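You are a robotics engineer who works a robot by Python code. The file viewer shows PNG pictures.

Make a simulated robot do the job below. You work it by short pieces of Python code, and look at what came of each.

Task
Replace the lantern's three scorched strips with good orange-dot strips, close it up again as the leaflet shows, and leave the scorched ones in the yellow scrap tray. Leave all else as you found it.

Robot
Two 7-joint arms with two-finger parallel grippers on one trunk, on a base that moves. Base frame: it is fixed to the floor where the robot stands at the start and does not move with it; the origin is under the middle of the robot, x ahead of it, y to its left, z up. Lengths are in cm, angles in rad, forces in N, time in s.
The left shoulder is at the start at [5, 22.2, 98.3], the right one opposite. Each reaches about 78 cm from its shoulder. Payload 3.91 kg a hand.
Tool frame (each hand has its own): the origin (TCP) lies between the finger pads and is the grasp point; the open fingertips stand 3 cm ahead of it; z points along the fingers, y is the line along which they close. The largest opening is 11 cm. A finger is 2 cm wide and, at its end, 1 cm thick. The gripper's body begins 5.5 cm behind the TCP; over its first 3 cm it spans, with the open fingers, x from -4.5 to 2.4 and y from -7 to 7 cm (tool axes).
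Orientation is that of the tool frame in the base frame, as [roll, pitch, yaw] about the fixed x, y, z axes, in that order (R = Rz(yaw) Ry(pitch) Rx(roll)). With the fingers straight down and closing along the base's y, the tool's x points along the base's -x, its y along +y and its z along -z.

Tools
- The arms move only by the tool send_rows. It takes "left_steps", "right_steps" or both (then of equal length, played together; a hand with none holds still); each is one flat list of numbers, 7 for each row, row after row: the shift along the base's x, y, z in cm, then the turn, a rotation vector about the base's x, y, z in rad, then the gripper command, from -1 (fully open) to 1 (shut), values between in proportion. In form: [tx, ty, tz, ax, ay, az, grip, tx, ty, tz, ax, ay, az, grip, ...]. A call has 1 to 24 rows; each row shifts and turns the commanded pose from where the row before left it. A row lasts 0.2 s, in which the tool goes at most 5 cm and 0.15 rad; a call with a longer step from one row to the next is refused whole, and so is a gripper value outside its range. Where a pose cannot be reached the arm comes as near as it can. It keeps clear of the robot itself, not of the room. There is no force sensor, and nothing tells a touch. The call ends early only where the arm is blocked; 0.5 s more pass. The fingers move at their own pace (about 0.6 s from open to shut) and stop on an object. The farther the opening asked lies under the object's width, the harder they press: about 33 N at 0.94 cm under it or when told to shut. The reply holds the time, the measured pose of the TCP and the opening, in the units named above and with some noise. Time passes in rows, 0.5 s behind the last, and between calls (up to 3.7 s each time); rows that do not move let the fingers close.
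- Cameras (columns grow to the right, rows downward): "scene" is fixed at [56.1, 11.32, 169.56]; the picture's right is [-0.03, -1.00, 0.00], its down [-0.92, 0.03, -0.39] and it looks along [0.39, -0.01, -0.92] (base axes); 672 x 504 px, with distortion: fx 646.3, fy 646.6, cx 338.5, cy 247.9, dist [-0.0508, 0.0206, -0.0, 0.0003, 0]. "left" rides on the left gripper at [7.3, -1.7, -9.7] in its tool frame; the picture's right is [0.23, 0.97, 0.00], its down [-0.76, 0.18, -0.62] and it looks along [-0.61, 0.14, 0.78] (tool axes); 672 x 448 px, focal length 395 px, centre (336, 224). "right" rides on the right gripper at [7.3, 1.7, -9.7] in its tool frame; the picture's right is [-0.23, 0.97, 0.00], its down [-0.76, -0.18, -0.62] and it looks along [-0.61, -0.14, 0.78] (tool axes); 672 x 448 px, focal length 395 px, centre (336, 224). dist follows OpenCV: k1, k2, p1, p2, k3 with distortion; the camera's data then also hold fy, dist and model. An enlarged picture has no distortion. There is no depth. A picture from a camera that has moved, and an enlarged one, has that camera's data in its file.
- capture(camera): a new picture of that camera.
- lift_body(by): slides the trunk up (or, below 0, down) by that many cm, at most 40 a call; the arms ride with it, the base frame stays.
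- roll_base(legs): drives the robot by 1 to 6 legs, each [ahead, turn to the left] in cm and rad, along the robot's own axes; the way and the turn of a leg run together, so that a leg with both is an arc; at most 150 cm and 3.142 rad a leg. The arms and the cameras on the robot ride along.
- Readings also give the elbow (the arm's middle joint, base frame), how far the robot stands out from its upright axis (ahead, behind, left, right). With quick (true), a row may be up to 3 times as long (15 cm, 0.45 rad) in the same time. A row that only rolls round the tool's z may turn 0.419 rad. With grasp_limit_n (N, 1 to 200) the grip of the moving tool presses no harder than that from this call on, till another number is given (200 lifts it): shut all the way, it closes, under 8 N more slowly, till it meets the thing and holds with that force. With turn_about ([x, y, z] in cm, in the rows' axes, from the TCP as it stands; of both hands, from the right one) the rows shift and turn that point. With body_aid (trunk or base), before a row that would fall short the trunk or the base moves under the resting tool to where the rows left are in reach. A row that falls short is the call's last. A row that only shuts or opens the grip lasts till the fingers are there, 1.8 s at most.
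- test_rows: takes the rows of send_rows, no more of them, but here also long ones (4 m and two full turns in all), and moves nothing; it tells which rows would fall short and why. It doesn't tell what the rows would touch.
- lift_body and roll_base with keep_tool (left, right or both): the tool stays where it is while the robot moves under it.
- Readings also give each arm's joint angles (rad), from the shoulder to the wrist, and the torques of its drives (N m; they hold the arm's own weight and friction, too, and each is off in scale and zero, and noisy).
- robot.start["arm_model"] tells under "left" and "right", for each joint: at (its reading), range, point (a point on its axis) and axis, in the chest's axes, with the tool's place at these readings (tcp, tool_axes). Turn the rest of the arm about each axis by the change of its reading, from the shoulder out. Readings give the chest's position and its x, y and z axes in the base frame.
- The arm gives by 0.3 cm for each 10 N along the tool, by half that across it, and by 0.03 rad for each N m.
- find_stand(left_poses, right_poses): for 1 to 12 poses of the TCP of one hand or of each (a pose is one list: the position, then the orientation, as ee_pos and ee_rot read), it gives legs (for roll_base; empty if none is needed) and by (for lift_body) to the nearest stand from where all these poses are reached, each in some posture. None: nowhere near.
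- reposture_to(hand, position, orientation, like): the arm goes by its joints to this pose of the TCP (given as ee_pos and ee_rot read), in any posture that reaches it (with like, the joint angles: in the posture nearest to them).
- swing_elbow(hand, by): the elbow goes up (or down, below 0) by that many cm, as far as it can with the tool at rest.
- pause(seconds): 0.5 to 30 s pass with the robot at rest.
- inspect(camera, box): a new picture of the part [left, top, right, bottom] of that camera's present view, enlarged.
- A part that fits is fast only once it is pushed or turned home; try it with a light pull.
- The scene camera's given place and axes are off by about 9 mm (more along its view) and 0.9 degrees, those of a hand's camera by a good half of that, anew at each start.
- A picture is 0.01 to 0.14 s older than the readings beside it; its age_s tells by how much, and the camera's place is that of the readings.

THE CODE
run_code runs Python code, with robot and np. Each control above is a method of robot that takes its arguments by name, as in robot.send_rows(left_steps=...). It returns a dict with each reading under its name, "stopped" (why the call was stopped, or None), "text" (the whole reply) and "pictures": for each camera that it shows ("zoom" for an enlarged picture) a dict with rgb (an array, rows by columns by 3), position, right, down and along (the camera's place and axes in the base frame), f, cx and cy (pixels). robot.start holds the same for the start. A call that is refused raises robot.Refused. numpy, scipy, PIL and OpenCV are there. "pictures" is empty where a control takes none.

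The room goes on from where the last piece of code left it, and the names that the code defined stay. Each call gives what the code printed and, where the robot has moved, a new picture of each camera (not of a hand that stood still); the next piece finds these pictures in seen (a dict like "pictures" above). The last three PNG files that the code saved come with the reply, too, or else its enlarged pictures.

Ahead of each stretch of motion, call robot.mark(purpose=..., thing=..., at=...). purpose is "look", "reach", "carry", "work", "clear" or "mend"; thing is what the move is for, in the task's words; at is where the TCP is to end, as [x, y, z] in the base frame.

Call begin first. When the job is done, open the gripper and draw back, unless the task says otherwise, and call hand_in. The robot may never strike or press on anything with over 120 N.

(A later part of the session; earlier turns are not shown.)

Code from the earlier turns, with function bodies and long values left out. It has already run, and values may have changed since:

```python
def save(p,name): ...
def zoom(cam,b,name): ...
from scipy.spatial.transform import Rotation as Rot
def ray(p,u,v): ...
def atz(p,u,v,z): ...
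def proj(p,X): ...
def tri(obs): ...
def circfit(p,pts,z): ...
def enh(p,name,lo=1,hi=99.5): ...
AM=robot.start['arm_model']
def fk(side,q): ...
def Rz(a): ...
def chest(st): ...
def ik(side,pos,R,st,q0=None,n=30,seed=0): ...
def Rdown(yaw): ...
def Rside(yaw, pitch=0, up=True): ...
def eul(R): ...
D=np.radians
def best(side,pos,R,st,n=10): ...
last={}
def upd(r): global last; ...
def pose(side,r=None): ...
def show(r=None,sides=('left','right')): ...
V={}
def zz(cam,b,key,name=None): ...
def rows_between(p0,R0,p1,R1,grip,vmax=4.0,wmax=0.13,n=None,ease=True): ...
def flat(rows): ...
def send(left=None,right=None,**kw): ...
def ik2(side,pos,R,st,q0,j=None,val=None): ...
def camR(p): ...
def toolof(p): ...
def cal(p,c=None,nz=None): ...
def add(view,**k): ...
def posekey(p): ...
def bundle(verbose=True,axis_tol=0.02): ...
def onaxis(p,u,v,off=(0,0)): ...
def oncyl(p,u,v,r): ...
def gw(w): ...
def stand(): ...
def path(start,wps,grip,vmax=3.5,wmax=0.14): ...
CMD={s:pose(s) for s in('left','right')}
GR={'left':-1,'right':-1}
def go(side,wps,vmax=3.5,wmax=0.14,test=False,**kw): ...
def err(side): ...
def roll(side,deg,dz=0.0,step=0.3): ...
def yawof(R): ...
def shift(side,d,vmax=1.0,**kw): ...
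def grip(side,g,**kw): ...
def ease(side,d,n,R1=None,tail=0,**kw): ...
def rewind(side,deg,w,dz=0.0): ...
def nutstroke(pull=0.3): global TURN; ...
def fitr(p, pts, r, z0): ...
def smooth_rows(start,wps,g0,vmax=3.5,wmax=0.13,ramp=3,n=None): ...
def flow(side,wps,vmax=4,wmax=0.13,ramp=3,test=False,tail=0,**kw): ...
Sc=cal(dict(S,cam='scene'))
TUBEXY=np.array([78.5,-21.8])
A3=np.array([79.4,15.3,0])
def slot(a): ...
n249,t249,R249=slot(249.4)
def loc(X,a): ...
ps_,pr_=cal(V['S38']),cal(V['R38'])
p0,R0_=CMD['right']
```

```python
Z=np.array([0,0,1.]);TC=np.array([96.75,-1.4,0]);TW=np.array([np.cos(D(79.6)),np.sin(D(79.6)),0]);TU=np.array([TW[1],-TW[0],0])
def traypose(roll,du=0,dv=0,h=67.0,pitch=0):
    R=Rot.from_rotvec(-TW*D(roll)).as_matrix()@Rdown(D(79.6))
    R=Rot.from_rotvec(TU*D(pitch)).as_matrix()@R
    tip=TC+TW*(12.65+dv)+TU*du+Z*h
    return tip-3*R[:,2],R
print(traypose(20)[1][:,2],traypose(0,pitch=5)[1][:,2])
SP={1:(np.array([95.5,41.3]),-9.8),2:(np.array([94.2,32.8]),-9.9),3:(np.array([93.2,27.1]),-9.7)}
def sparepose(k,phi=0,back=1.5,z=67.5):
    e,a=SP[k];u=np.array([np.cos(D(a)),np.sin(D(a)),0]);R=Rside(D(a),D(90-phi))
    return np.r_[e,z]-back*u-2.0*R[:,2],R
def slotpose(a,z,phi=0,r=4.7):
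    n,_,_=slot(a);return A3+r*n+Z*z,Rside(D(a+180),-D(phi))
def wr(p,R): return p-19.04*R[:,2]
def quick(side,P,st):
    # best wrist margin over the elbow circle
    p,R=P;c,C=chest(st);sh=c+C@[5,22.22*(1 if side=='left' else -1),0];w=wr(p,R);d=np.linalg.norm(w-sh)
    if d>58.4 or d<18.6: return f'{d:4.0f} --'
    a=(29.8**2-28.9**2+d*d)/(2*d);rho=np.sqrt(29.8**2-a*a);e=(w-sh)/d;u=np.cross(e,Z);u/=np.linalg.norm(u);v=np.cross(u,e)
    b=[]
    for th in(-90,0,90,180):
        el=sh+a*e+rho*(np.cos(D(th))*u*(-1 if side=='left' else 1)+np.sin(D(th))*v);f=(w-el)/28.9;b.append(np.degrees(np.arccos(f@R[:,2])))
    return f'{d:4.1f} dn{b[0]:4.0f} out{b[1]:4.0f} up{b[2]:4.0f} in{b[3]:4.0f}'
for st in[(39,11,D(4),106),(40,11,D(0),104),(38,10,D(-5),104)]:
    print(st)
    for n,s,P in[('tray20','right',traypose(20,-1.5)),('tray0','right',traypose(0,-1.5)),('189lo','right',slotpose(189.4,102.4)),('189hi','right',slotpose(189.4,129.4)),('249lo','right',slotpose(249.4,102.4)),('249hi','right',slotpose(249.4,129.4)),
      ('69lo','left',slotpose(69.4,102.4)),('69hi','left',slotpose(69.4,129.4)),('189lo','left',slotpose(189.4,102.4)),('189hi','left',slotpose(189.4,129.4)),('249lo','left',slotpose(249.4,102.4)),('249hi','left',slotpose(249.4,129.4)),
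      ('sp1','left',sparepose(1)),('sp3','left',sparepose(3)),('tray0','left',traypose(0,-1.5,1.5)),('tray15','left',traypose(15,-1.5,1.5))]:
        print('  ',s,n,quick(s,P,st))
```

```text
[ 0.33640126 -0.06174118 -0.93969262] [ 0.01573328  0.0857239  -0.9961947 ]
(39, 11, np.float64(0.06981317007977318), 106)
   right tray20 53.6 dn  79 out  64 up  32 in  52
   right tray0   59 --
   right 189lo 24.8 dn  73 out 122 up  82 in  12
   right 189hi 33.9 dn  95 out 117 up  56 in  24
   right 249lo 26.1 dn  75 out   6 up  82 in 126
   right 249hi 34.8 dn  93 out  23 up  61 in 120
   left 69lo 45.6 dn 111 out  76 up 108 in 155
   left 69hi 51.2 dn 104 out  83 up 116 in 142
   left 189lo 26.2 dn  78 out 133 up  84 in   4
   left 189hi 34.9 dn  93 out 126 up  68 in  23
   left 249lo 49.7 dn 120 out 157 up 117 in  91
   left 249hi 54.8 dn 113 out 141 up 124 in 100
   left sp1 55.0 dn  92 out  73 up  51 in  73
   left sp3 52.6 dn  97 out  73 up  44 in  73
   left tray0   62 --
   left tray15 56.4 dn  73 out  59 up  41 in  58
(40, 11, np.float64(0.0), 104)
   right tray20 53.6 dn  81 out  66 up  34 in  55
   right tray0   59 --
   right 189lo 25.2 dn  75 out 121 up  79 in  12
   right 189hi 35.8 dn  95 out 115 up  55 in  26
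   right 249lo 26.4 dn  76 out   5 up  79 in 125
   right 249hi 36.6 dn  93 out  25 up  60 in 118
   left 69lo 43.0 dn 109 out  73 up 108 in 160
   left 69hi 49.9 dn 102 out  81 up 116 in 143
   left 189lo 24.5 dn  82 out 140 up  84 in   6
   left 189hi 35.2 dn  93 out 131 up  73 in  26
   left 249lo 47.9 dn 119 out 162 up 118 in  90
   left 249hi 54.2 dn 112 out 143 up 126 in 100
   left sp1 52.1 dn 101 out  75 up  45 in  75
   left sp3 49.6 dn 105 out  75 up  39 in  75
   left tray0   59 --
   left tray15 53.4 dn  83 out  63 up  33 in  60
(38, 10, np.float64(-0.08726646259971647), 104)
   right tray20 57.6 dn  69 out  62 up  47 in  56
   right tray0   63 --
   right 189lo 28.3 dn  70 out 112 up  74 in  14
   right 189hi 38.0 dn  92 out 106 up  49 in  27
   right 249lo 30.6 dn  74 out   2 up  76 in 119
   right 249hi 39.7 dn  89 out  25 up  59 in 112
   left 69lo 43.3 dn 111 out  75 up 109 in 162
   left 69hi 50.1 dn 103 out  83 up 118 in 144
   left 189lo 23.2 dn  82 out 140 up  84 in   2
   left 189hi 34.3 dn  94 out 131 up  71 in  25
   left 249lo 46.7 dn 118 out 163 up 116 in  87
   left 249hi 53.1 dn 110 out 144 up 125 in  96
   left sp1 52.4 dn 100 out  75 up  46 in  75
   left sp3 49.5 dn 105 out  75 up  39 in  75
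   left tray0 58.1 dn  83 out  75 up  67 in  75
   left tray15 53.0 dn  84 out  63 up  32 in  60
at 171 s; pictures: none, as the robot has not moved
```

```python
def fkJ(side,q):
    m=AM[side];R=np.eye(3);t=np.zeros(3);pts=[];axs=[]
    for i in range(7):
        a=np.array(m['axis'][i]);a=a/np.linalg.norm(a);p=np.array(m['point'][i])
        pts.append(R@p+t);axs.append(R@a)
        Ri=Rot.from_rotvec(a*(q[i]-m['at'][i])).as_matrix();t=R@(p-Ri@p)+t;R=R@Ri
    x=R@np.array(m['tcp'])+t;pts=np.array(pts);axs=np.array(axs)
    return x,R@np.array(m['tool_axes']).T,pts,np.r_[np.cross(axs,x-pts).T/100,axs.T]
def simrows(side,q,rows,st,k=0.0,qn=None,sub=4,lim=0.0):
    c,C=chest(st);q=np.array(q,float);x,R,_,_=fkJ(side,q);rg=np.array(AM[side]['range']);out=[]
    for r in rows:
        for s in range(sub):
            x=x+C.T@np.array(r[:3])/sub;R=Rot.from_rotvec(C.T@np.array(r[3:6])/sub).as_matrix()@R
            for it in range(2):
                a,b,pts,J=fkJ(side,q);e=np.r_[(x-a)/100,Rot.from_matrix(R@b.T).as_rotvec()]
                Jp=np.linalg.pinv(J,rcond=1e-3);dq=Jp@e;N=np.eye(7)-Jp@J
                if it==0:
                    if k: dq+=N@(qn-q)*k/sub
                    if lim: dq+=N@(np.maximum(0,rg[:,0]+.3-q)-np.maximum(0,q-rg[:,1]+.3))*lim/sub
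                q=np.clip(q+dq,rg[:,0],rg[:,1])
        a,b,pts,J=fkJ(side,q);out.append((q.copy(),C@pts[3]+c,C@pts[5]+c,C@a+c,np.linalg.norm(x-a)))
    return out
st=stand()
tests=[([1.508,0.876,-1.96,1.852,-1.909,-0.412,0.152],[2.421,0.803,-2.25,1.88,-2.08,-0.291,1.018],20),
       ([0.724,0.649,-1.058,1.689,-0.649,0.161,-1.566],[2.231,0.717,-1.895,1.744,-0.119,0.084,-0.953],18),
       ([0.403,0.876,-0.782,1.866,-0.555,0.311,-1.7],[0.679,0.627,-1.023,1.662,-0.654,0.19,-1.602],8),
       ([1.196,0.476,-2.044,1.51,-1.937,0.937,-0.03],[0.403,0.876,-0.782,1.866,-0.555,0.311,-1.7],17),
       ([1.08,1.121,-2.112,1.813,-0.829,-1.4,-0.716],[1.522,0.934,-2.021,1.871,-1.976,-0.464,0.194],18),
       ([1.934,0.105,-1.777,1.058,-1.18,1.607,2.843],[1.77,0.112,-1.47,1.052,-1.457,1.777,-2.882],15)]
c,C=chest(st)
for qa,qb,n in tests[:5]:
    a,Ra,_,_=fkJ('right',qa);b,Rb,pb_,_=fkJ('right',qb)
    rows=rows_between(C@a+c,C@Ra,C@b+c,C@Rb,0,n=n)
    o=simrows('right',qa,rows,st)[-1];print(o[0].round(2),o[1].round(0),'| true',np.round(qb,2),(C@pb_[3]+c).round(0))
```

```text
[ 2.42  0.8  -2.26  1.88 -2.07 -0.29  1.01] [ 53. -29. 133.] | true [ 2.42  0.8  -2.25  1.88 -2.08 -0.29  1.02] [ 53. -29. 133.]
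[ 2.23  0.72 -1.9   1.74 -0.08  0.08 -0.99] [ 57. -27. 131.] | true [ 2.23  0.72 -1.9   1.74 -0.12  0.08 -0.95] [ 57. -27. 131.]
[ 0.68  0.63 -1.03  1.66 -0.64  0.19 -1.62] [ 54. -25.  98.] | true [ 0.68  0.63 -1.02  1.66 -0.65  0.19 -1.6 ] [ 54. -25.  98.]
[ 0.35  0.84 -0.7   1.87 -0.73  0.34 -1.56] [ 47. -31.  98.] | true [ 0.4   0.88 -0.78  1.87 -0.56  0.31 -1.7 ] [ 47. -32.  99.]
[ 1.64  0.89 -2.18  1.87 -1.86 -0.54  0.13] [ 58. -30. 117.] | true [ 1.52  0.93 -2.02  1.87 -1.98 -0.46  0.19] [ 57. -31. 115.]
at 171 s; pictures: none, as the robot has not moved
```

```python
WN=np.array([np.sin(D(10.5)),np.cos(D(10.5)),0]);WP=np.array([66,55.2,0])
def cyl(P,c,r,z0,z1):
    dr=np.linalg.norm(P[:,:2]-c[:2],axis=1)-r;dz=np.maximum(z0-P[:,2],P[:,2]-z1)
    return np.where((dr>0)&(dz>0),np.hypot(dr,dz),np.maximum(dr,dz))
def boxd(P,c,ax,h):
    q=np.abs((P-c)@ax)-h;return np.linalg.norm(np.maximum(q,0),axis=1)+np.minimum(q.max(1),0)
RM=Rz(D(-10))
OBST=dict(wall=lambda P:(WP-P)@WN,
  core=lambda P:np.minimum.reduce([cyl(P,A3,2.8,70,100.7),cyl(P,A3,2.3,70,104.2),cyl(P,A3,.4,70,109.6),cyl(P,A3,5,66,76.6),cyl(P,A3,7.3,66,68.5),cyl(P,np.array([71.8,18.2]),3,66,70)]),
  tube=lambda P:cyl(P,TUBEXY,4.35,66,96.2),
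  table=lambda P:boxd(P,np.array([93,8,63.5]),RM,np.array([35,39,2.5])),
  side=lambda P:np.minimum(boxd(P,np.array([72.5,-79.5,71.5]),RM,np.array([52,50,2.5])),cyl(P,np.array([68.2,-35.4]),3.4,74,89.6)),
  leaflet=lambda P:boxd(P,np.array([116,20,80]),Rz(D(-5)),np.array([4,23,16])))
def body(side,q,st,w=3,strip=None):
    c,C=chest(st);x,R,pts,_=fkJ(side,q);x=C@x+c;R=C@R;pts=pts@C.T+c;S_=[]
    for s in np.linspace(0.3,1,5): S_.append(('upper',pts[1]+s*(pts[3]-pts[1]),6.8))
    for s in np.linspace(0.15,0.9,8): S_.append(('fore',pts[3]+s*(pts[5]-pts[3]),4.6))
    S_.append(('wrist',pts[5],5.3));S_.append(('wrist',x-14*R[:,2],4.6))
    for y in np.linspace(-5.3,5.3,5):
        for xx in(-2.8,0.7):
            for z in(-7.2,-10): S_.append(('body',x+R@[xx,y,z],1.9))
    S_.append(('cam',x+R@[8.3,1.9*(1 if side=='right' else -1),-11.2],2.6))
    for sg in(-1,1):
        for z in(-4.5,-2.5,-0.5): S_.append(('fing',x+R@[0,sg*(w/2+1),z],1.2))
    if strip is not None:
        for s in np.linspace(strip[0],strip[1],12): S_.append(('strip',x+R@[s,0,strip[2]],0.8))
    return S_
def clear(side,qs,sts,w=3,strip=None,other=None,skip=(),th=4.0):
    res={}
    for i,q in enumerate(qs):
        st_=sts[i] if isinstance(sts,list) else sts
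        B=body(side,q,st_,w,strip);P=np.array([b[1] for b in B]);r=np.array([b[2] for b in B])
        fs=dict(OBST)
        if other is not None:
            O=other[i] if isinstance(other[0],list) else other
            Q=np.array([b[1] for b in O]);rq=np.array([b[2] for b in O]);fs['arm']=lambda P:(np.linalg.norm(P[:,None]-Q,axis=2)-rq).min(1)
        for n,f in fs.items():
            if n in skip: continue
            d=f(P)-r
            for j in range(len(B)):
                k=(n,B[j][0])
                if d[j]<th and (k not in res or d[j]<res[k][0]): res[k]=(round(float(d[j]),1),i)
    return res
def plan(side,start,q,wps,st,w=3,strip=None,other=None,name='',skip=(),**kw):
    rows=smooth_rows(start,wps,0,**kw);o=simrows(side,q,rows,st,sub=2);qs=np.array([a[0] for a in o]);rg=np.array(AM[side]['range'])
    mg=np.minimum(qs-rg[:,0],rg[:,1]-qs);j=np.unravel_index(mg.argmin(),mg.shape)
    print(name,side,len(rows),'rows; end q',qs[-1].round(2),'elb',o[-1][1].round(0),'miss',round(max(a[4] for a in o),1),'margin',mg.min().round(2),'j',j[1]+1,'row',j[0],'dq',np.abs(np.diff(np.vstack([q,qs]),axis=0)).max().round(2))
    print('   ',clear(side,qs,st,w,strip,other,skip))
    return (np.array(wps[-1][0],float),wps[-1][1]),qs[-1],qs
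stA=stand();hd=stA[2];mv=np.array([12*np.cos(hd),12*np.sin(hd),-13]);stB=(stA[0]+mv[0],stA[1]+mv[1],hd,stA[3]+mv[2]);print(stA,stB)
qR=np.array(last['right_joint angles']);qL=np.array(last['left_joint angles'])
n69,t69,R69=slot(69.4);n189,t189,R189=slot(189.4)
p0,R0_=CMD['right']
wR=[(p0+3.5*n249+[0,0,1],R0_),([79,5,127],Rside(D(73),D(40))),([81.5,4,117],traypose(10)[1])]
eR,qR1,qsR=plan('right',CMD['right'],qR,wR,stA,1.6,(1.6,-27,2.8),name='carry')
wL=[(A3+9.5*n69+[0,0,103]-mv,R69)]
eL,qL1,qsL=plan('left',CMD['left'],qL,wL,stA,5,name='pre69')
sts=[(stA[0]+mv[0]*s,stA[1]+mv[1]*s,hd,stA[3]) for s in np.linspace(0,1,5)]+[(stB[0],stB[1],hd,stA[3]+mv[2]*s) for s in np.linspace(0,1,5)]
print('ride',clear('right',[qR1]*10,sts,1.6,(1.6,-27,2.8),other=[body('left',qL1,s) for s in sts]),clear('left',[qL1]*10,sts))
eR=(eR[0]+mv,eR[1]);eL=(eL[0]+mv,eL[1])
pT,RT=traypose(10,-1.8,-1.0)
wR2=[(pT+[-1,-2,18],RT),(pT+[0,0,4],RT),(pT,RT)]
eR2,qR2,_=plan('right',eR,qR1,wR2,stB,1.6,(1.6,-27,2.8),other=body('left',qL1,stB),name='tray')
```

```text
(27.65, 10.45, 0.127, 117.11) (np.float64(39.55335600240942), np.float64(11.969906536568473), 0.127, np.float64(104.11))
carry right 17 rows; end q [ 2.76 -0.09 -2.57  1.41 -2.86 -1.27  2.06] elb [ 47.  -6. 144.] miss 23.0 margin 0.0 j 3 row 3 dq 0.21
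    {('core', 'strip'): (-0.8, 0)}
pre69 left 12 rows; end q [ 0.92  0.24 -0.27  1.34 -0.99  1.77 -0.95] elb [ 53.  43. 101.] miss 0.0 margin 0.24 j 6 row 11 dq 0.15
    {}
ride {('core', 'strip'): (-1.3, 9), ('core', 'body'): (3.7, 9)} {('wall', 'wrist'): (3.3, 9)}
tray right 13 rows; end q [ 2.01 -0.31 -2.57  1.37 -2.86 -0.59  1.85] elb [ 72.   4. 114.] miss 6.4 margin 0.0 j 3 row 0 dq 0.09
    {('core', 'body'): (-0.9, 5), ('core', 'strip'): (-4.6, 9), ('arm', 'strip'): (0.9, 2), ('arm', 'fing'): (0.2, 3), ('core', 'wrist'): (-1.7, 7), ('core', 'fing'): (3.2, 3), ('arm', 'body'): (-1.8, 5), ('core', 'fore'): (-5.8, 10), ('arm', 'wrist'): (-2.3, 8), ('arm', 'cam'): (-3.0, 8), ('arm', 'fore'): (0.3, 9), ('table', 'strip'): (-2.9, 11)}
at 171 s; pictures: none, as the robot has not moved
```

```python
def steer(side,q0,goal,qlike,st,n=20,via=None):
    """joint-friendly path to a goal pose: returns list of poses (world) and joints"""
    c,C=chest(st);q=np.array(q0,float);qg=np.array(qlike,float);poses=[];qs=[]
    s=0.5-0.5*np.cos(np.linspace(0,np.pi,n+1));s=0.5*s+0.5*np.linspace(0,1,n+1)
    for i in range(n):
        qg,e,_=ik2(side,goal[0],goal[1],st,qg)
        if i>0:
            # slide the goal along its self-motion toward the present posture
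            for k in range(3):
                J=fkJ(side,qg)[3];N=np.eye(7)-np.linalg.pinv(J)@J;qg,e,_=ik2(side,goal[0],goal[1],st,qg+0.7*N@(q-qg))
        f=(s[i+1]-s[i])/(1-s[i]);dq=(qg-q)*f
        for k in range(3):
            J=fkJ(side,q)[3];q=q+np.linalg.pinv(J,rcond=1e-4)@J@dq/3
        a,b,_,_=fkJ(side,q);poses.append((C@a+c,C@b));qs.append(q.copy())
    poses[-1]=(np.array(goal[0],float),goal[1])
    return poses,np.array(qs)
def poses2rows(start,poses,g):
    rows=[];p,R=start
    for p1,R1 in poses:
        rows.append([*(p1-p),*Rot.from_matrix(R1@R.T).as_rotvec(),g]);p,R=p1,R1
    return rows
def report(side,q,rows,st,w=3,strip=None,other=None,name='',skip=()):
    o=simrows(side,q,rows,st,sub=2);qs=np.array([a[0] for a in o]);rg=np.array(AM[side]['range']);A=np.array(rows)
    mg=np.minimum(qs-rg[:,0],rg[:,1]-qs);j=np.unravel_index(mg.argmin(),mg.shape)
    print(name,side,len(rows),'rows; end q',qs[-1].round(2),'elb',o[-1][1].round(0),'miss',round(max(a[4] for a in o),1),'margin',mg.min().round(2),'j',j[1]+1,'row',j[0],'dq',np.abs(np.diff(np.vstack([q,qs]),axis=0)).max().round(2),'step',np.linalg.norm(A[:,:3],axis=1).max().round(1),np.linalg.norm(A[:,3:6],axis=1).max().round(3))
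    print('   ',clear(side,qs,st,w,strip,other,skip));return qs
SC=(1.6,-27,2.8)
mvx=mv*[1,1,0];stM=(stB[0],stB[1],hd,stA[3])
wR=[(p0+4*n249+[0,0,0.5],R0_)]
eR,qR1,qsR=plan('right',CMD['right'],qR,wR,stA,1.6,SC,name='back',skip=('core',))
eR=(eR[0]+mvx,eR[1])
goal=(pT+[-1.5,-2,30],RT)
qg,e,el=ik2('right',*goal,stM,np.array([1.7,0.4,-1.9,1.0,-1.5,1.4,0]));print(qg.round(2),e,el.round(0))
poses,qs=steer('right',qR1,goal,qg,stM,18)
for a,q in zip(poses,qs): print(a[0].round(1),a[1][:,2].round(2),q.round(2))
qs=report('right',qR1,poses2rows(eR,poses,1),stM,1.6,SC,body('left',qL1,stM))
print('lower',clear('right',[qs[-1]]*5,[(stB[0],stB[1],hd,stA[3]-13*s) for s in np.linspace(0,1,5)],1.6,SC))
eR2,qR2,_=plan('right',(goal[0]+[0,0,-13],RT),qs[-1],[(pT+[0,0,4],RT),(pT,RT)],stB,1.6,SC,other=body('left',qL1,stB),name='tray')
```

```text
back right 5 rows; end q [ 2.58  0.88 -2.4   1.94 -2.18 -0.36  1.13] elb [ 50. -31. 133.] miss 0.0 margin 0.16 j 3 row 4 dq 0.06
    {}
[ 1.77  0.37 -1.84  1.35 -1.51  1.38 -0.3 ] 1.349162082321724e-06 [ 76. -15. 122.]
[ 89.4   9.  129.2] [ 0.4   0.92 -0.02] [ 2.55  0.87 -2.38  1.92 -2.16 -0.31  1.09]
[ 91.    9.  128.5] [ 0.45  0.89 -0.05] [ 2.52  0.85 -2.36  1.9  -2.15 -0.24  1.05]
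[ 92.9   9.  127.5] [ 0.51  0.86 -0.09] [ 2.48  0.83 -2.33  1.87 -2.14 -0.16  1.01]
[ 94.8   8.9 126.3] [ 0.57  0.81 -0.14] [ 2.44  0.81 -2.31  1.84 -2.14 -0.07  0.98]
[ 96.7   8.7 124.9] [ 0.63  0.76 -0.19] [ 2.4   0.77 -2.29  1.81 -2.15  0.02  0.95]
[ 98.7   8.4 123.3] [ 0.68  0.69 -0.25] [ 2.37  0.73 -2.29  1.77 -2.17  0.11  0.94]
[100.5   8.1 121.6] [ 0.73  0.61 -0.31] [ 2.35  0.67 -2.31  1.73 -2.18  0.19  0.94]
[102.1   7.7 119.8] [ 0.77  0.53 -0.36] [ 2.35  0.6  -2.35  1.69 -2.17  0.26  0.93]
[103.4   7.3 118. ] [ 0.8   0.43 -0.42] [ 2.35  0.52 -2.41  1.65 -2.13  0.33  0.9 ]
[104.4   6.9 116. ] [ 0.81  0.34 -0.48] [ 2.35  0.43 -2.48  1.6  -2.05  0.38  0.86]
[104.9   6.7 113.9] [ 0.8   0.24 -0.54] [ 2.35  0.33 -2.54  1.56 -1.93  0.42  0.77]
[104.8   6.6 111.6] [ 0.78  0.15 -0.61] [ 2.33  0.25 -2.58  1.52 -1.77  0.48  0.62]
[104.1   6.7 108.9] [ 0.72  0.08 -0.69] [ 2.29  0.21 -2.57  1.49 -1.59  0.56  0.42]
[102.7   6.9 106.3] [ 0.63  0.02 -0.78] [ 2.24  0.19 -2.53  1.45 -1.44  0.67  0.22]
[100.8   7.2 104. ] [ 0.51 -0.01 -0.86] [ 2.19  0.2  -2.48  1.42 -1.32  0.78  0.03]
[ 98.8   7.6 102.1] [ 0.39 -0.03 -0.92] [ 2.14  0.2  -2.42  1.39 -1.22  0.89 -0.14]
[ 96.8   8.1 100.8] [ 0.27 -0.03 -0.96] [ 2.1   0.21 -2.38  1.37 -1.14  0.98 -0.28]
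[ 95.1   8.5 100. ] [ 0.17 -0.03 -0.98] [ 2.06  0.22 -2.34  1.35 -1.07  1.06 -0.4 ]
 right 18 rows; end q [ 2.06  0.21 -2.34  1.35 -1.07  1.07 -0.4 ] elb [ 74. -11. 130.] miss 1.0 margin 0.0 j 3 row 10 dq 0.2 step 3.0 0.164
    {}
lower {}
tray right 8 rows; end q [ 1.66  0.05 -2.43  1.05 -1.17  0.85 -0.39] elb [ 77.  -6. 105.] miss 0.0 margin 0.14 j 3 row 7 dq 0.07
    {('table', 'strip'): (0.6, 7), ('table', 'fing'): (3.1, 7)}
at 171 s; pictures: none, as the robot has not moved
```

```python
for via in ([90,4,110],[92,3,108],[93,4,106]):
  for yw in (69,58):
    rows1=rows_between(*eR,via,Rside(D(yw)),1,n=7);o=simrows('right',qR1,rows1,stM,sub=2);qv=o[-1][0]
    goal=(pT+[-1.5,-2,24],RT)
    poses,qs=steer('right',qv,goal,qg,stM,14)
    print(via,yw,qv.round(2))
    qs=report('right',qR1,rows1+poses2rows((np.array(via,float),Rside(D(yw))),poses,1),stM,1.6,SC,body('left',qL1,stM))
    print('   ',np.array([a[0] for a in poses[1::3]]).round(0).tolist())
```

```text
[90, 4, 110] 69 [ 2.    1.07 -2.35  1.93 -2.17 -0.53  0.59]
 right 21 rows; end q [ 1.92  0.22 -2.31  1.34 -1.2   1.   -0.33] elb [ 76. -11. 126.] miss 0.0 margin 0.13 j 3 row 15 dq 0.16 step 2.9 0.152
    {}
    [[93.0, 5.0, 108.0], [98.0, 5.0, 103.0], [102.0, 5.0, 99.0], [100.0, 7.0, 96.0], [95.0, 8.0, 94.0]]
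[90, 4, 110] 58 [ 1.62  1.2  -1.88  2.07 -1.71 -0.23  0.03]
 right 21 rows; end q [ 1.83  0.29 -2.14  1.34 -1.37  1.12 -0.29] elb [ 76. -13. 123.] miss 0.0 margin 0.21 j 3 row 0 dq 0.19 step 2.9 0.147
    {}
    [[92.0, 5.0, 107.0], [94.0, 8.0, 101.0], [95.0, 9.0, 96.0], [96.0, 9.0, 94.0], [95.0, 8.0, 94.0]]
[92, 3, 108] 69 [ 1.95  1.02 -2.37  1.81 -2.19 -0.62  0.6 ]
 right 21 rows; end q [ 1.92  0.22 -2.31  1.34 -1.21  1.   -0.33] elb [ 76. -11. 126.] miss 0.0 margin 0.13 j 3 row 16 dq 0.16 step 3.2 0.151
    {}
    [[95.0, 4.0, 106.0], [100.0, 5.0, 102.0], [103.0, 6.0, 98.0], [100.0, 7.0, 95.0], [95.0, 8.0, 94.0]]
[92, 3, 108] 58 [ 1.71  1.14 -2.05  1.96 -1.85 -0.35  0.19]
 right 21 rows; end q [ 1.87  0.26 -2.22  1.34 -1.3   1.07 -0.31] elb [ 76. -12. 125.] miss 0.0 margin 0.21 j 3 row 0 dq 0.15 step 3.2 0.147
    {}
    [[94.0, 4.0, 106.0], [97.0, 6.0, 100.0], [98.0, 7.0, 95.0], [97.0, 8.0, 94.0], [95.0, 8.0, 94.0]]
[93, 4, 106] 69 [ 1.85  0.97 -2.32  1.75 -2.15 -0.64  0.55]
 right 21 rows; end q [ 1.91  0.23 -2.29  1.34 -1.22  1.01 -0.32] elb [ 76. -11. 126.] miss 0.0 margin 0.17 j 3 row 15 dq 0.15 step 3.5 0.151
    {}
    [[96.0, 5.0, 104.0], [100.0, 6.0, 100.0], [103.0, 7.0, 97.0], [100.0, 7.0, 95.0], [95.0, 8.0, 94.0]]
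[93, 4, 106] 58 [ 1.63  1.08 -2.02  1.9  -1.82 -0.38  0.14]
 right 21 rows; end q [ 1.86  0.27 -2.2   1.34 -1.31  1.08 -0.3 ] elb [ 76. -12. 124.] miss 0.0 margin 0.22 j 3 row 0 dq 0.17 step 3.5 0.147
    {}
    [[94.0, 5.0, 104.0], [97.0, 8.0, 99.0], [98.0, 8.0, 94.0], [97.0, 8.0, 93.0], [95.0, 8.0, 94.0]]
at 171 s; pictures: none, as the robot has not moved
```

```python
def both(lrows,rrows,**kw):
    n=max(len(lrows),len(rrows))
    lrows=lrows+[[0]*6+[lrows[-1][6] if lrows else GR['left']]]*(n-len(lrows));rrows=rrows+[[0]*6+[rrows[-1][6] if rrows else GR['right']]]*(n-len(rrows))
    r=send(left=lrows,right=rrows,**kw);apply('left',lrows);apply('right',rrows);err('left');err('right');return r
def apply(side,rows):
    p,R=CMD[side]
    for r in rows: p=p+np.array(r[:3]);R=Rot.from_rotvec(r[3:6]).as_matrix()@R
    CMD[side]=(p,R);GR[side]=rows[-1][6]
def run(side,rows,**kw):
    r=send(**{side:rows},**kw);apply(side,rows);err(side);return r
robot.mark(purpose='carry',thing='scorched strip',at=list(pT))
lr=smooth_rows(CMD['left'],[(wL[0][0],R69,gw(2.6))],gw(2.6));rr=smooth_rows(CMD['right'],wR,1)
print(robot.test_rows(left_steps=flat(lr))['text'])
both(lr,rr)
zz('scene',[280,275,335,330],'S41','z0.png');
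```

```text
every row is in reach
left at [ 70.86  22.79 116.02] err [0.02 0.12 0.02] [-0.03  0.03  0.04] w 2.65 q [0.913, 0.248, -0.279, 1.344, -0.979, 1.763, -0.953] elb [53.31, 42.76, 101.27] tq [14.3, 0.83, 2.45, 4.49, 0.63, -0.55, 0.01]
right at [ 76.22   7.21 129.81] err [-0.01 -0.08  0.31] [-0.09 -0.04  0.01] w 1.54 q [2.532, 0.913, -2.347, 1.941, -2.262, -0.335, 1.189] elb [50.36, -32.28, 132.19] tq [7.64, -4.07, 4.05, -2.59, 0.14, -0.32, -0.04]
at 173 s; pictures: scene, right, left, z0.png
```

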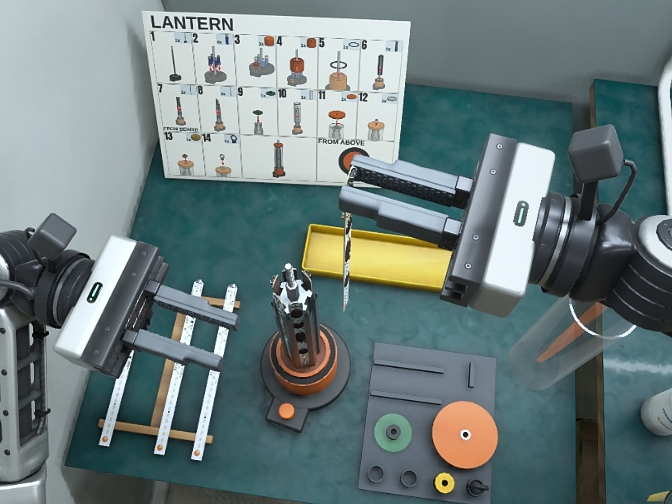

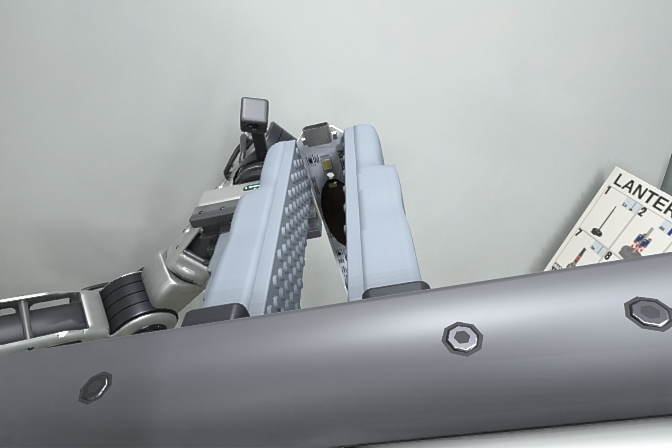

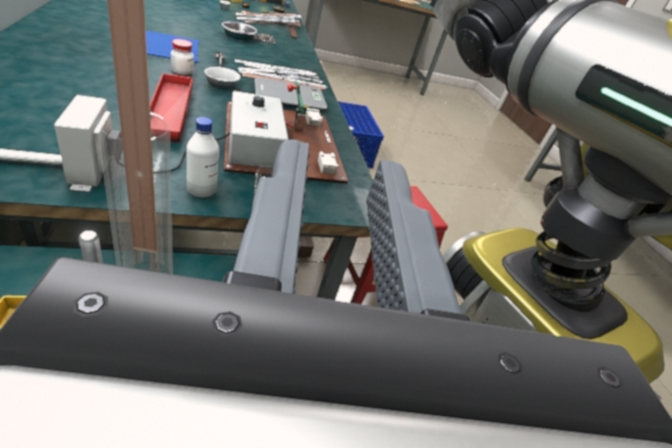

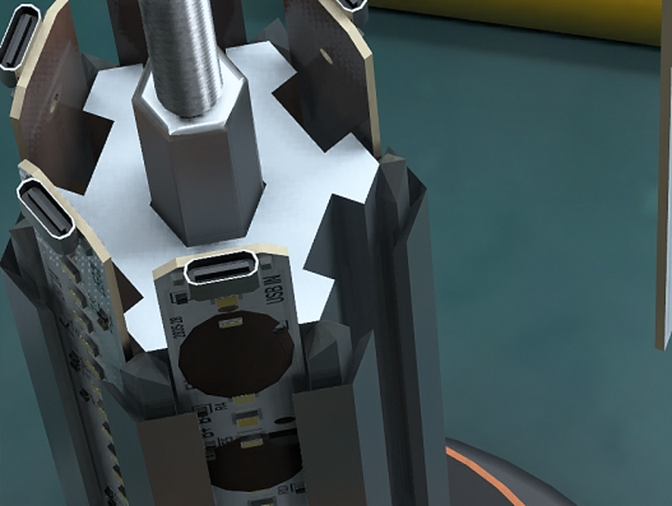

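```python
p=cal(dict(seen['left'],cam='left'));c,C=chest(stand())
o,d=ray(p,571,285);t_=((c[:2]-o[:2])@d[:2])/(d[:2]@d[:2]);X=o+t_*d;print('waist',X.round(1),(C.T@(X-c)).round(1))
for uv in[(468,250),(500,285),(560,335),(660,350),(520,228),(447,255)]:
    for z in(X[2]-2,X[2]-6): print(uv,round(z),(C.T@(atz(p,*uv,z)-c)).round(1))
p=cal(V['S41'])
for n,(u,v,z) in dict(backR=(378,166,100.67),backR2=(368,205,100.67),notchR=(332,195,100.67),notchL=(304,268,100.67),backL2=(335,280,100.67),backL=(322,320,100.67),sideR=(388,150,100.6),sideR2=(405,160,100.6),lipR=(426,189,99.44),lipR2=(412,235,99.44),lipRin=(398,247,99.44),lipL=(372,332,99.44),lipL2=(352,385,99.44),sideL=(350,328,100.6)).items():
    print(n,loc(atz(p,u,v,z),249.4))
```

```text
waist [27.  11.8 93.6] [ -0.4   1.5 -23.7]
(468, 250) 92 [  7.6  -9.3 -25.7]
(468, 250) 88 [  2.1 -12.4 -29.7]
(500, 285) 92 [  8.   -2.6 -25.7]
(500, 285) 88 [  2.6  -4.8 -29.7]
(560, 335) 92 [  6.4   6.  -25.7]
(560, 335) 88 [  0.8   4.9 -29.7]
(660, 350) 92 [ -6.3  12.4 -25.7]
(660, 350) 88 [-13.4  12.1 -29.7]
(520, 228) 92 [ -6.6 -11.4 -25.7]
(520, 228) 88 [-13.8 -14.6 -29.7]
(447, 255) 92 [ 11.8  -9.3 -25.7]
(447, 255) 88 [  6.9 -12.3 -29.7]
backR [  1.83   1.01 100.67]
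backR2 [  1.89   0.49 100.67]
notchR [  1.43   0.47 100.67]
notchL [  1.42  -0.51 100.67]
backL2 [  1.82  -0.54 100.67]
backL [  1.85  -1.07 100.67]
sideR [  1.87   1.26 100.6 ]
sideR2 [  2.11   1.21 100.6 ]
lipR [ 2.32  1.31 99.44]
lipR2 [ 2.35  0.68 99.44]
lipRin [ 2.24  0.48 99.44]
lipL [ 2.3  -0.66 99.44]
lipL2 [ 2.29 -1.38 99.44]
sideL [  2.19  -1.03 100.6 ]
at 173 s; pictures: none, as the robot has not moved
```

```python
def resync(old):
    new=stand();c0,C0=chest(old);c1,C1=chest(new)
    for s in('left','right'):
        p,R=CMD[s];CMD[s]=(c1+C1@C0.T@(p-c0),C1@C0.T@R);err(s)
old=stand()
upd(robot.roll_base(legs=[[12,0]]));resync(old);print(stand(),last['robot x, y, heading'])
stM=stand();qR=np.array(last['right_joint angles']);qL=np.array(last['left_joint angles'])
via=np.array([90,4,110.]);rows1=rows_between(*CMD['right'],via,Rside(D(58)),1,n=8)
s=np.array([.35,.75,1.1,1.2,1.2,1.2,1.1,1.1]);s/=s.mean();rows1=[[*(np.array(r[:6])*k),1] for r,k in zip(rows1,s)]
qv=simrows('right',qR,rows1,stM,sub=2)[-1][0]
goal=(pT+[-1.5,-2,24],RT)
poses,qs=steer('right',qv,goal,qg,stM,16)
rowsT=rows1+poses2rows((via,Rside(D(58))),poses,1)
qs=report('right',qR,rowsT,stM,1.6,SC,body('left',qL,stM))
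print(robot.test_rows(right_steps=flat(rowsT))['text'])
```

```text
STOPPED stopped in leg 1: the robot was blocked (the scanner: something stands in the base's way); the commanded pose is now the measured one
left at [ 80.01  23.91 116.02] err [-0.12  0.09 -0.09] [0.01 0.1  0.16] w 2.65 q [0.915, 0.248, -0.279, 1.344, -0.981, 1.761, -0.953] elb [62.36, 43.67, 101.15] tq [14.37, 0.72, 2.89, 4.24, 0.6, -0.57, 0.05]
right at [ 85.43   8.4  129.75] err [-0.06 -0.03  0.14] [-0.14 -0.07  0.12] w 1.54 q [2.532, 0.913, -2.347, 1.941, -2.262, -0.335, 1.189] elb [59.7, -30.91, 132.67] tq [7.27, -4.15, 3.85, -2.7, 0.08, -0.29, -0.01]
(36.87, 11.6, 0.125, 117.39) [36.56, 11.56, 0.125]
 right 24 rows; end q [ 1.77  0.25 -2.1   1.17 -1.36  1.15 -0.4 ] elb [ 74. -12. 122.] miss 0.0 margin 0.23 j 3 row 0 dq 0.17 step 3.1 0.132
    {}
every row is in reach
at 178 s; pictures: scene, right, left
```

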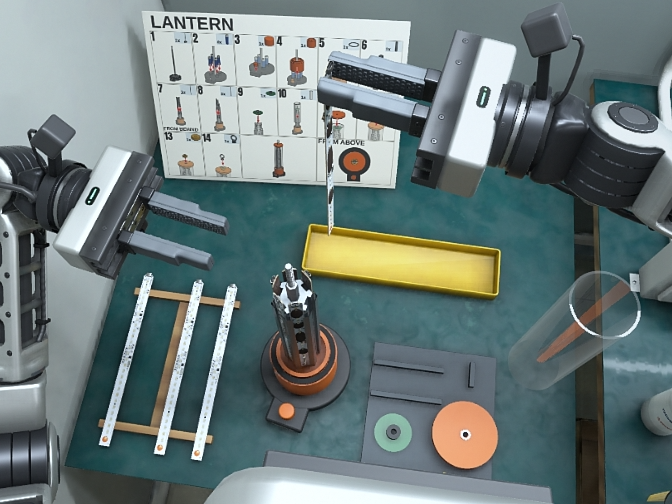

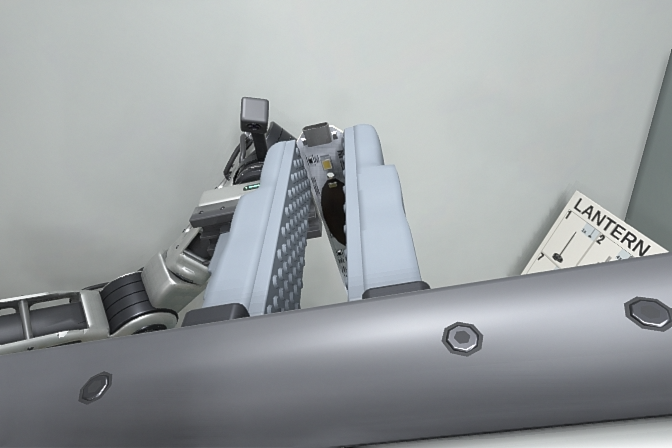

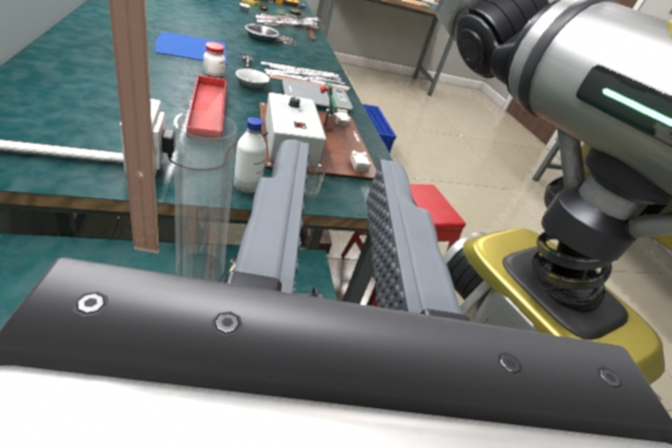

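```python
for s in('left','right'): CMD[s]=pose(s)
run('right',rowsT)
print(clear('left',[qL]*4,[(stM[0],stM[1],stM[2],stM[3]-15*s) for s in np.linspace(0,1,4)],2.6))
qR=np.array(last['right_joint angles'])
print(clear('right',[qR]*4,[(stM[0],stM[1],stM[2],stM[3]-15*s) for s in np.linspace(0,1,4)],1.6,SC))
stB=(stM[0],stM[1],stM[2],stM[3]-15)
plan('right',(CMD['right'][0]-[0,0,15],CMD['right'][1]),qR,[(pT+[0,0,3],RT),(pT,RT)],stB,1.6,SC,other=body('left',qL,stB),name='tray');
```

```text
right at [94.97  8.51 94.24] err [-0.04  0.06  0.15] [0.04 0.15 0.  ] w 1.54 q [1.77, 0.239, -2.108, 1.164, -1.346, 1.147, -0.401] elb [74.01, -11.42, 122.3] tq [12.47, 0.9, 3.61, -1.35, -0.13, 0.05, -0.02]
{}
{}
tray right 6 rows; end q [ 1.54  0.09 -2.13  0.87 -1.37  1.04 -0.48] elb [ 74.  -7. 100.] miss 0.0 margin 0.43 j 3 row 5 dq 0.1
    {('table', 'strip'): (0.5, 5), ('table', 'fing'): (3.0, 5)}
at 183 s; pictures: scene, right, left
```

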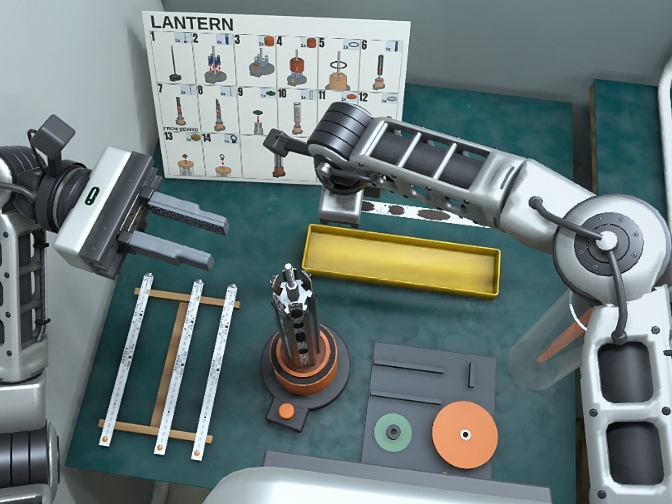

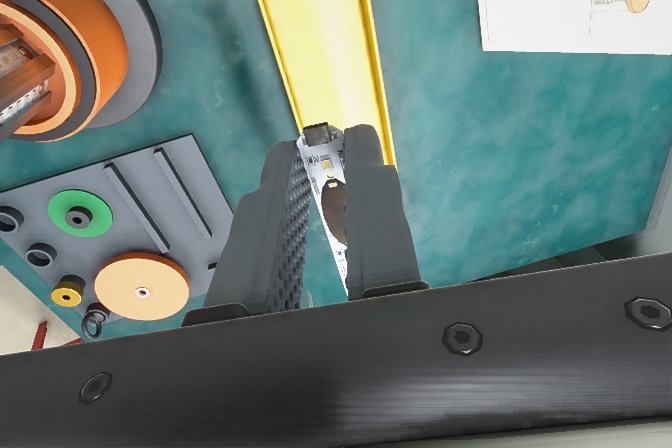

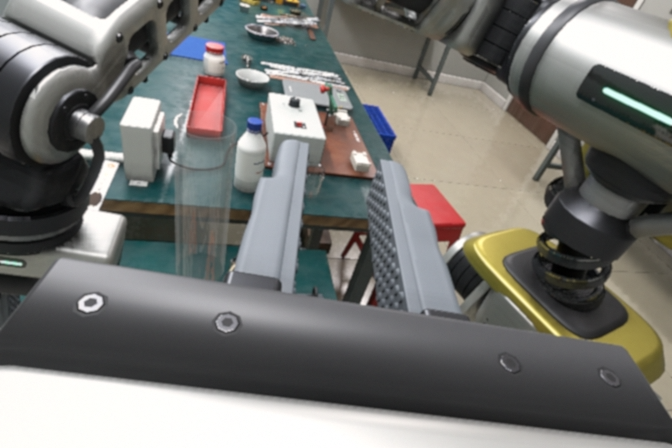

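```python
old=stand();upd(robot.lift_body(by=-15))
for s in('left','right'): CMD[s]=(CMD[s][0]+[0,0,-15],CMD[s][1]);err(s)
print(stand())
zz('scene',[290,195,520,320],'S42','z0.png');zz('right',[200,0,460,180],'R42','z1.png');
```

```text
left at [ 80.03  23.85 101.08] err [ 0.02 -0.06  0.06] [-0.01 -0.11  0.11] w 2.65 q [0.916, 0.246, -0.278, 1.344, -0.981, 1.761, -0.949] elb [62.46, 43.89, 86.29] tq [14.01, 0.81, 2.34, 3.84, 0.55, -0.53, 0.0]
right at [95.14  8.67 79.3 ] err [0.13 0.22 0.21] [0.15 0.13 0.  ] w 1.54 q [1.778, 0.236, -2.121, 1.162, -1.33, 1.141, -0.405] elb [74.09, -11.45, 107.35] tq [12.56, 0.03, 3.28, -1.99, -0.21, -0.09, 0.03]
(36.86, 11.55, 0.125, 102.44)
at 186 s; pictures: scene, right, left, z0.png, z1.png
```

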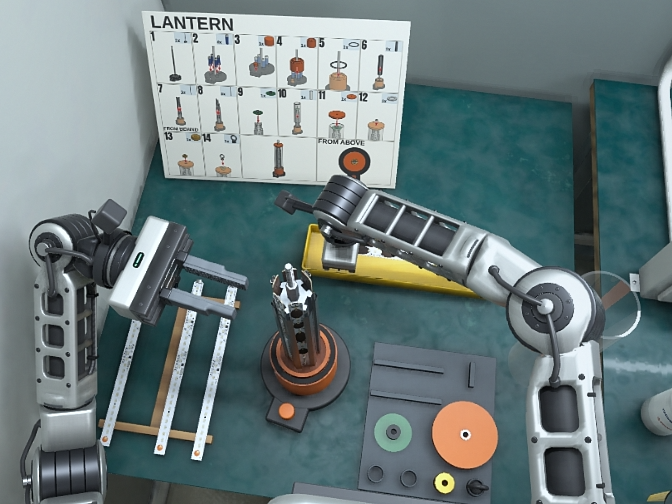

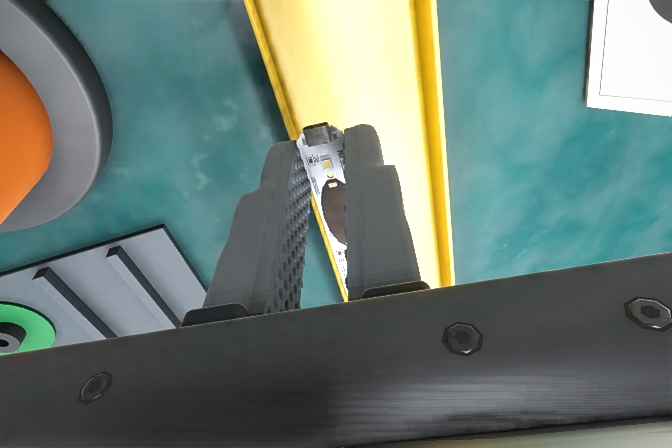

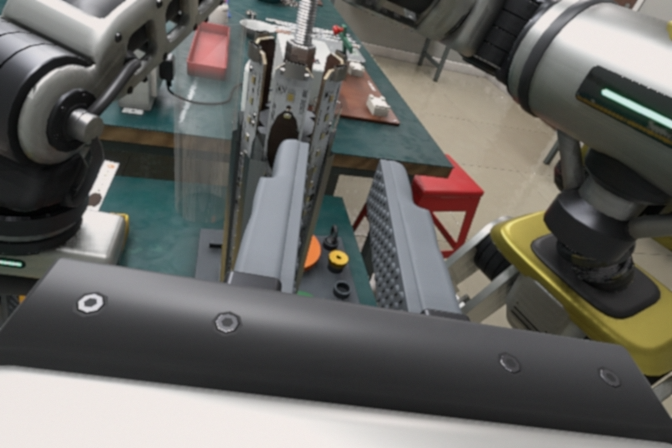

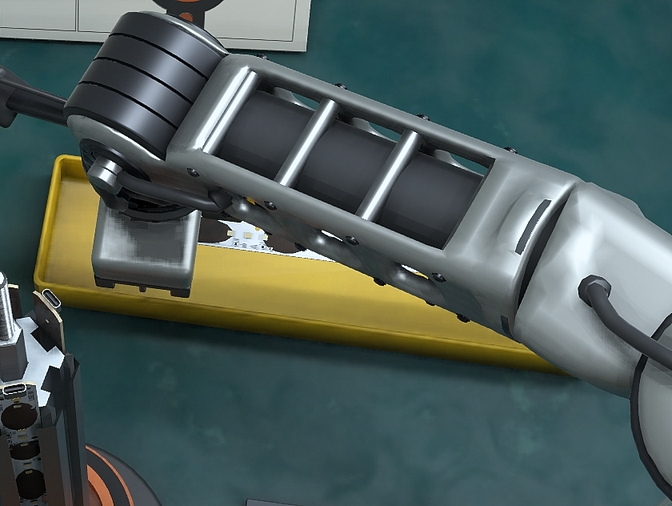

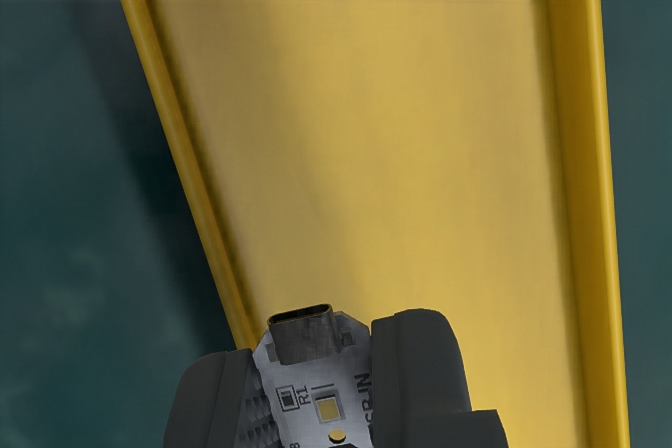

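```python
pr_,ps_=cal(V['R42']),cal(V['S42'])
def tl(X): d=X-TC;return np.array([d@TU,d@TW,X[2]]).round(2)
for z in(67.5,68.3,69):
    print(z,'near',tl(atz(pr_,128,0,z)),tl(atz(pr_,243,345,z)),tl(atz(ps_,38,283,z)),'far',tl(atz(pr_,595,0,z)),tl(atz(pr_,622,440,z)),tl(atz(ps_,58,158,z)),'right',tl(atz(Sc,500,251,z)),tl(atz(Sc,498,294,z)))
for z in(66.2,66.5): print(tl(atz(pr_,548,0,z)),tl(atz(pr_,585,440,z)))
pT,RT=traypose(8,1.0,-0.4,h=66.9)
plan('right',CMD['right'],np.array(last['right_joint angles']),[(pT+[0,0,3],RT),(pT,RT)],stand(),1.6,SC,name='tray');
```

```text
67.5 near [-4.43 13.76 67.5 ] [-4.44  6.55 67.5 ] [-3.87 16.4  67.5 ] far [ 4.4  11.44 67.5 ] [ 4.26  0.96 67.5 ] [ 4.22 16.53 67.5 ] right [  4.12 -16.55  67.5 ] [ -3.76 -16.58  67.5 ]
68.3 near [-4.38 13.84 68.3 ] [-4.39  6.91 68.3 ] [-4.18 16.31 68.3 ] far [ 4.12 11.61 68.3 ] [ 3.98  1.53 68.3 ] [ 3.85 16.45 68.3 ] right [  3.75 -16.38  68.3 ] [ -4.07 -16.4   68.3 ]
69 near [-4.33 13.92 69.  ] [-4.34  7.22 69.  ] [-4.45 16.23 69.  ] far [ 3.88 11.76 69.  ] [ 3.74  2.02 69.  ] [ 3.53 16.37 69.  ] right [  3.43 -16.23  69.  ] [ -4.34 -16.25  69.  ]
[ 3.86 11.42 66.2 ] [ 3.66  0.39 66.2 ]
[ 3.77 11.48 66.5 ] [ 3.57  0.6  66.5 ]
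tray right 7 rows; end q [ 1.44 -0.06 -2.08  0.44 -1.27  1.15 -0.76] elb [73. -3. 97.] miss 0.0 margin 0.34 j 2 row 6 dq 0.2
    {('table', 'strip'): (0.5, 6), ('table', 'fing'): (3.1, 6)}
at 186 s; pictures: none, as the robot has not moved
```

```python
pT,RT=traypose(12,0.7,0.0,h=66.8)
flow('right',[(pT+[-0.4,0,3.5],RT),(pT,RT)],vmax=2.5)
robot.mark(purpose='clear',thing='scorched strip',at=list(pT+[-2,0,10]))
grip('right',gw(2.3))
zz('right',[200,40,460,300],'R43','z0.png')
qR=np.array(last['right_joint angles']);qL=np.array(last['left_joint angles']);st=stand()
p0,R0_=CMD['right']
pre=A3+7*n189+[0,0,102.4]
wps=[(p0+[-1,0,8],R0_),([88,0,92],Rside(D(70),D(65)),gw(2.6)),([78,3,101],Rside(D(45),D(25))),(pre+[-2,-3,0],Rside(D(20),D(3))),(pre,R189)]
plan('right',CMD['right'],qR,wps,st,2.6,other=body('left',qL,st),name='to189');
flow('right',wps,test=True);
```

```text
right at [99.22 10.94 69.72] err [ 0.11 -0.09 -0.01] [ 0.29 -0.    0.16] w 1.54 q [1.478, 0.002, -2.115, 0.639, -1.354, 1.051, -0.6] elb [73.99, -4.32, 98.58] tq [13.85, -0.22, 2.33, -1.76, -0.19, -0.14, 0.05]
right at [99.18 10.89 69.81] err [ 0.07 -0.14  0.08] [ 0.29 -0.    0.16] w 2.32 q [1.48, 0.002, -2.115, 0.642, -1.354, 1.051, -0.599] elb [73.99, -4.32, 98.58] tq [13.07, -0.06, 2.27, -1.68, -0.12, 0.0, -0.07]
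to189 right 24 rows; end q [ 2.14  0.08 -1.87  2.48 -2.56  2.01  2.26] elb [ 70.  -7. 118.] miss 11.7 margin 0.0 j 4 row 16 dq 0.37
    {('table', 'fing'): (3.1, 0), ('core', 'fing'): (1.3, 20)}
23 right hand would fall short: row 16, 17, 18, 19, 20, 21 (row 16: joint 4 at its end (1 is at the shoulder); short by 1.0 cm and 0.052 rad; another posture of the arm reaches the last pose; with body_aid the robot looks for a place from which the rows are in reach)
at 188 s; pictures: scene, right, left, z0.png
```

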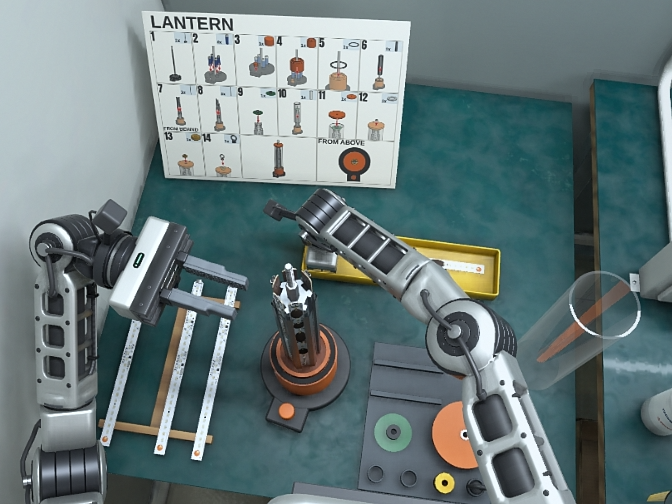

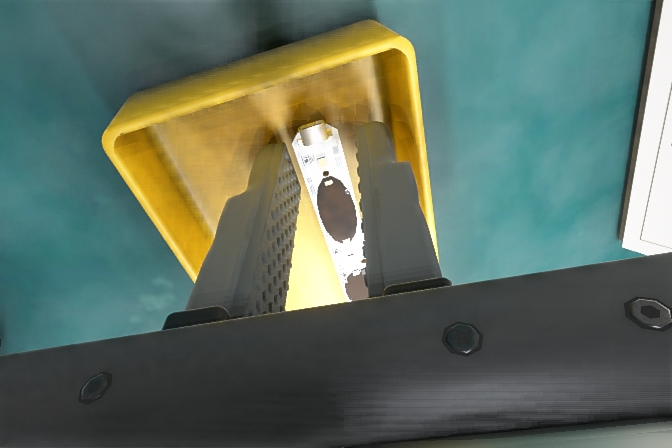

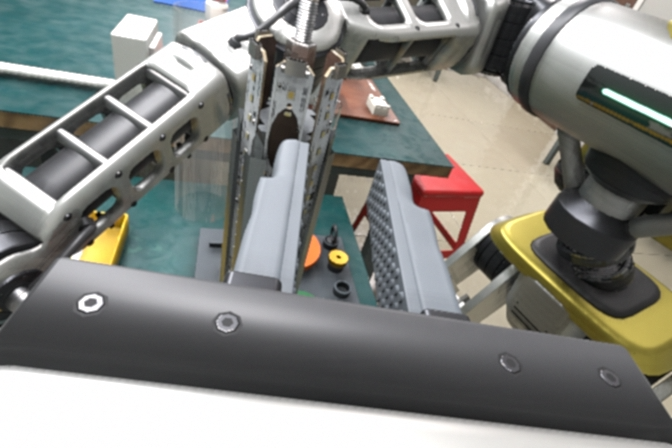

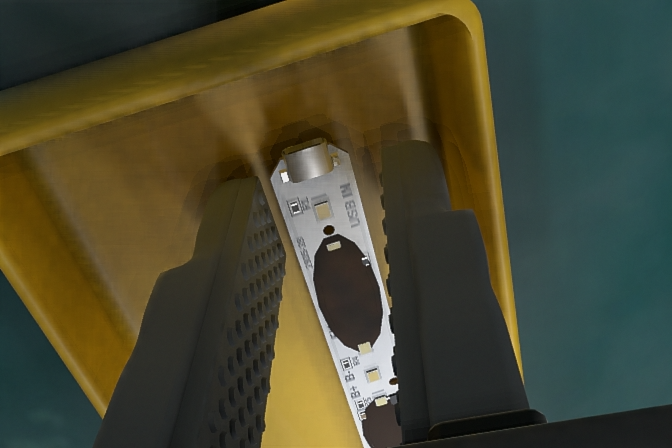

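```python
def PL(P): return [*map(float,P[0]),*eul(P[1])]
for nm,kw in [('R189lo',dict(right_poses=[PL(slotpose(189.4,102.4))])),('R189hi',dict(right_poses=[PL(slotpose(189.4,129.6))])),('L189lo',dict(left_poses=[PL(slotpose(189.4,102.4))])),('L189hi',dict(left_poses=[PL(slotpose(189.4,129.6))])),
   ('L189pre',dict(left_poses=[PL(slotpose(189.4,102.4,r=7.5)),PL(slotpose(189.4,130,r=7))])),('L69',dict(left_poses=[PL(slotpose(69.4,102.4)),PL(slotpose(69.4,130))])),('Lsp',dict(left_poses=[PL(sparepose(1)),PL(sparepose(3))])),('L249',dict(left_poses=[PL(slotpose(249.4,102.4,r=4)),PL(slotpose(249.4,130,r=4))]))]:
    r=robot.find_stand(**kw);print(nm,r['text'][:200].replace('\n',' | '))
```

```text
R189lo legs: [] | by: 0.0
R189hi legs: [] | by: 10.0
L189lo legs: [] | by: 0.0
L189hi legs: [] | by: 10.0
L189pre legs: [[-7.5, 0.0]] | by: 0.0
L69 legs: [[0.0, -0.262]] | by: 10.0
Lsp legs: [[0.0, -0.524]] | by: 0.0
L249 legs: [[-7.5, 0.0], [0.0, -1.047]] | by: 0.0
at 188 s; pictures: scene
```

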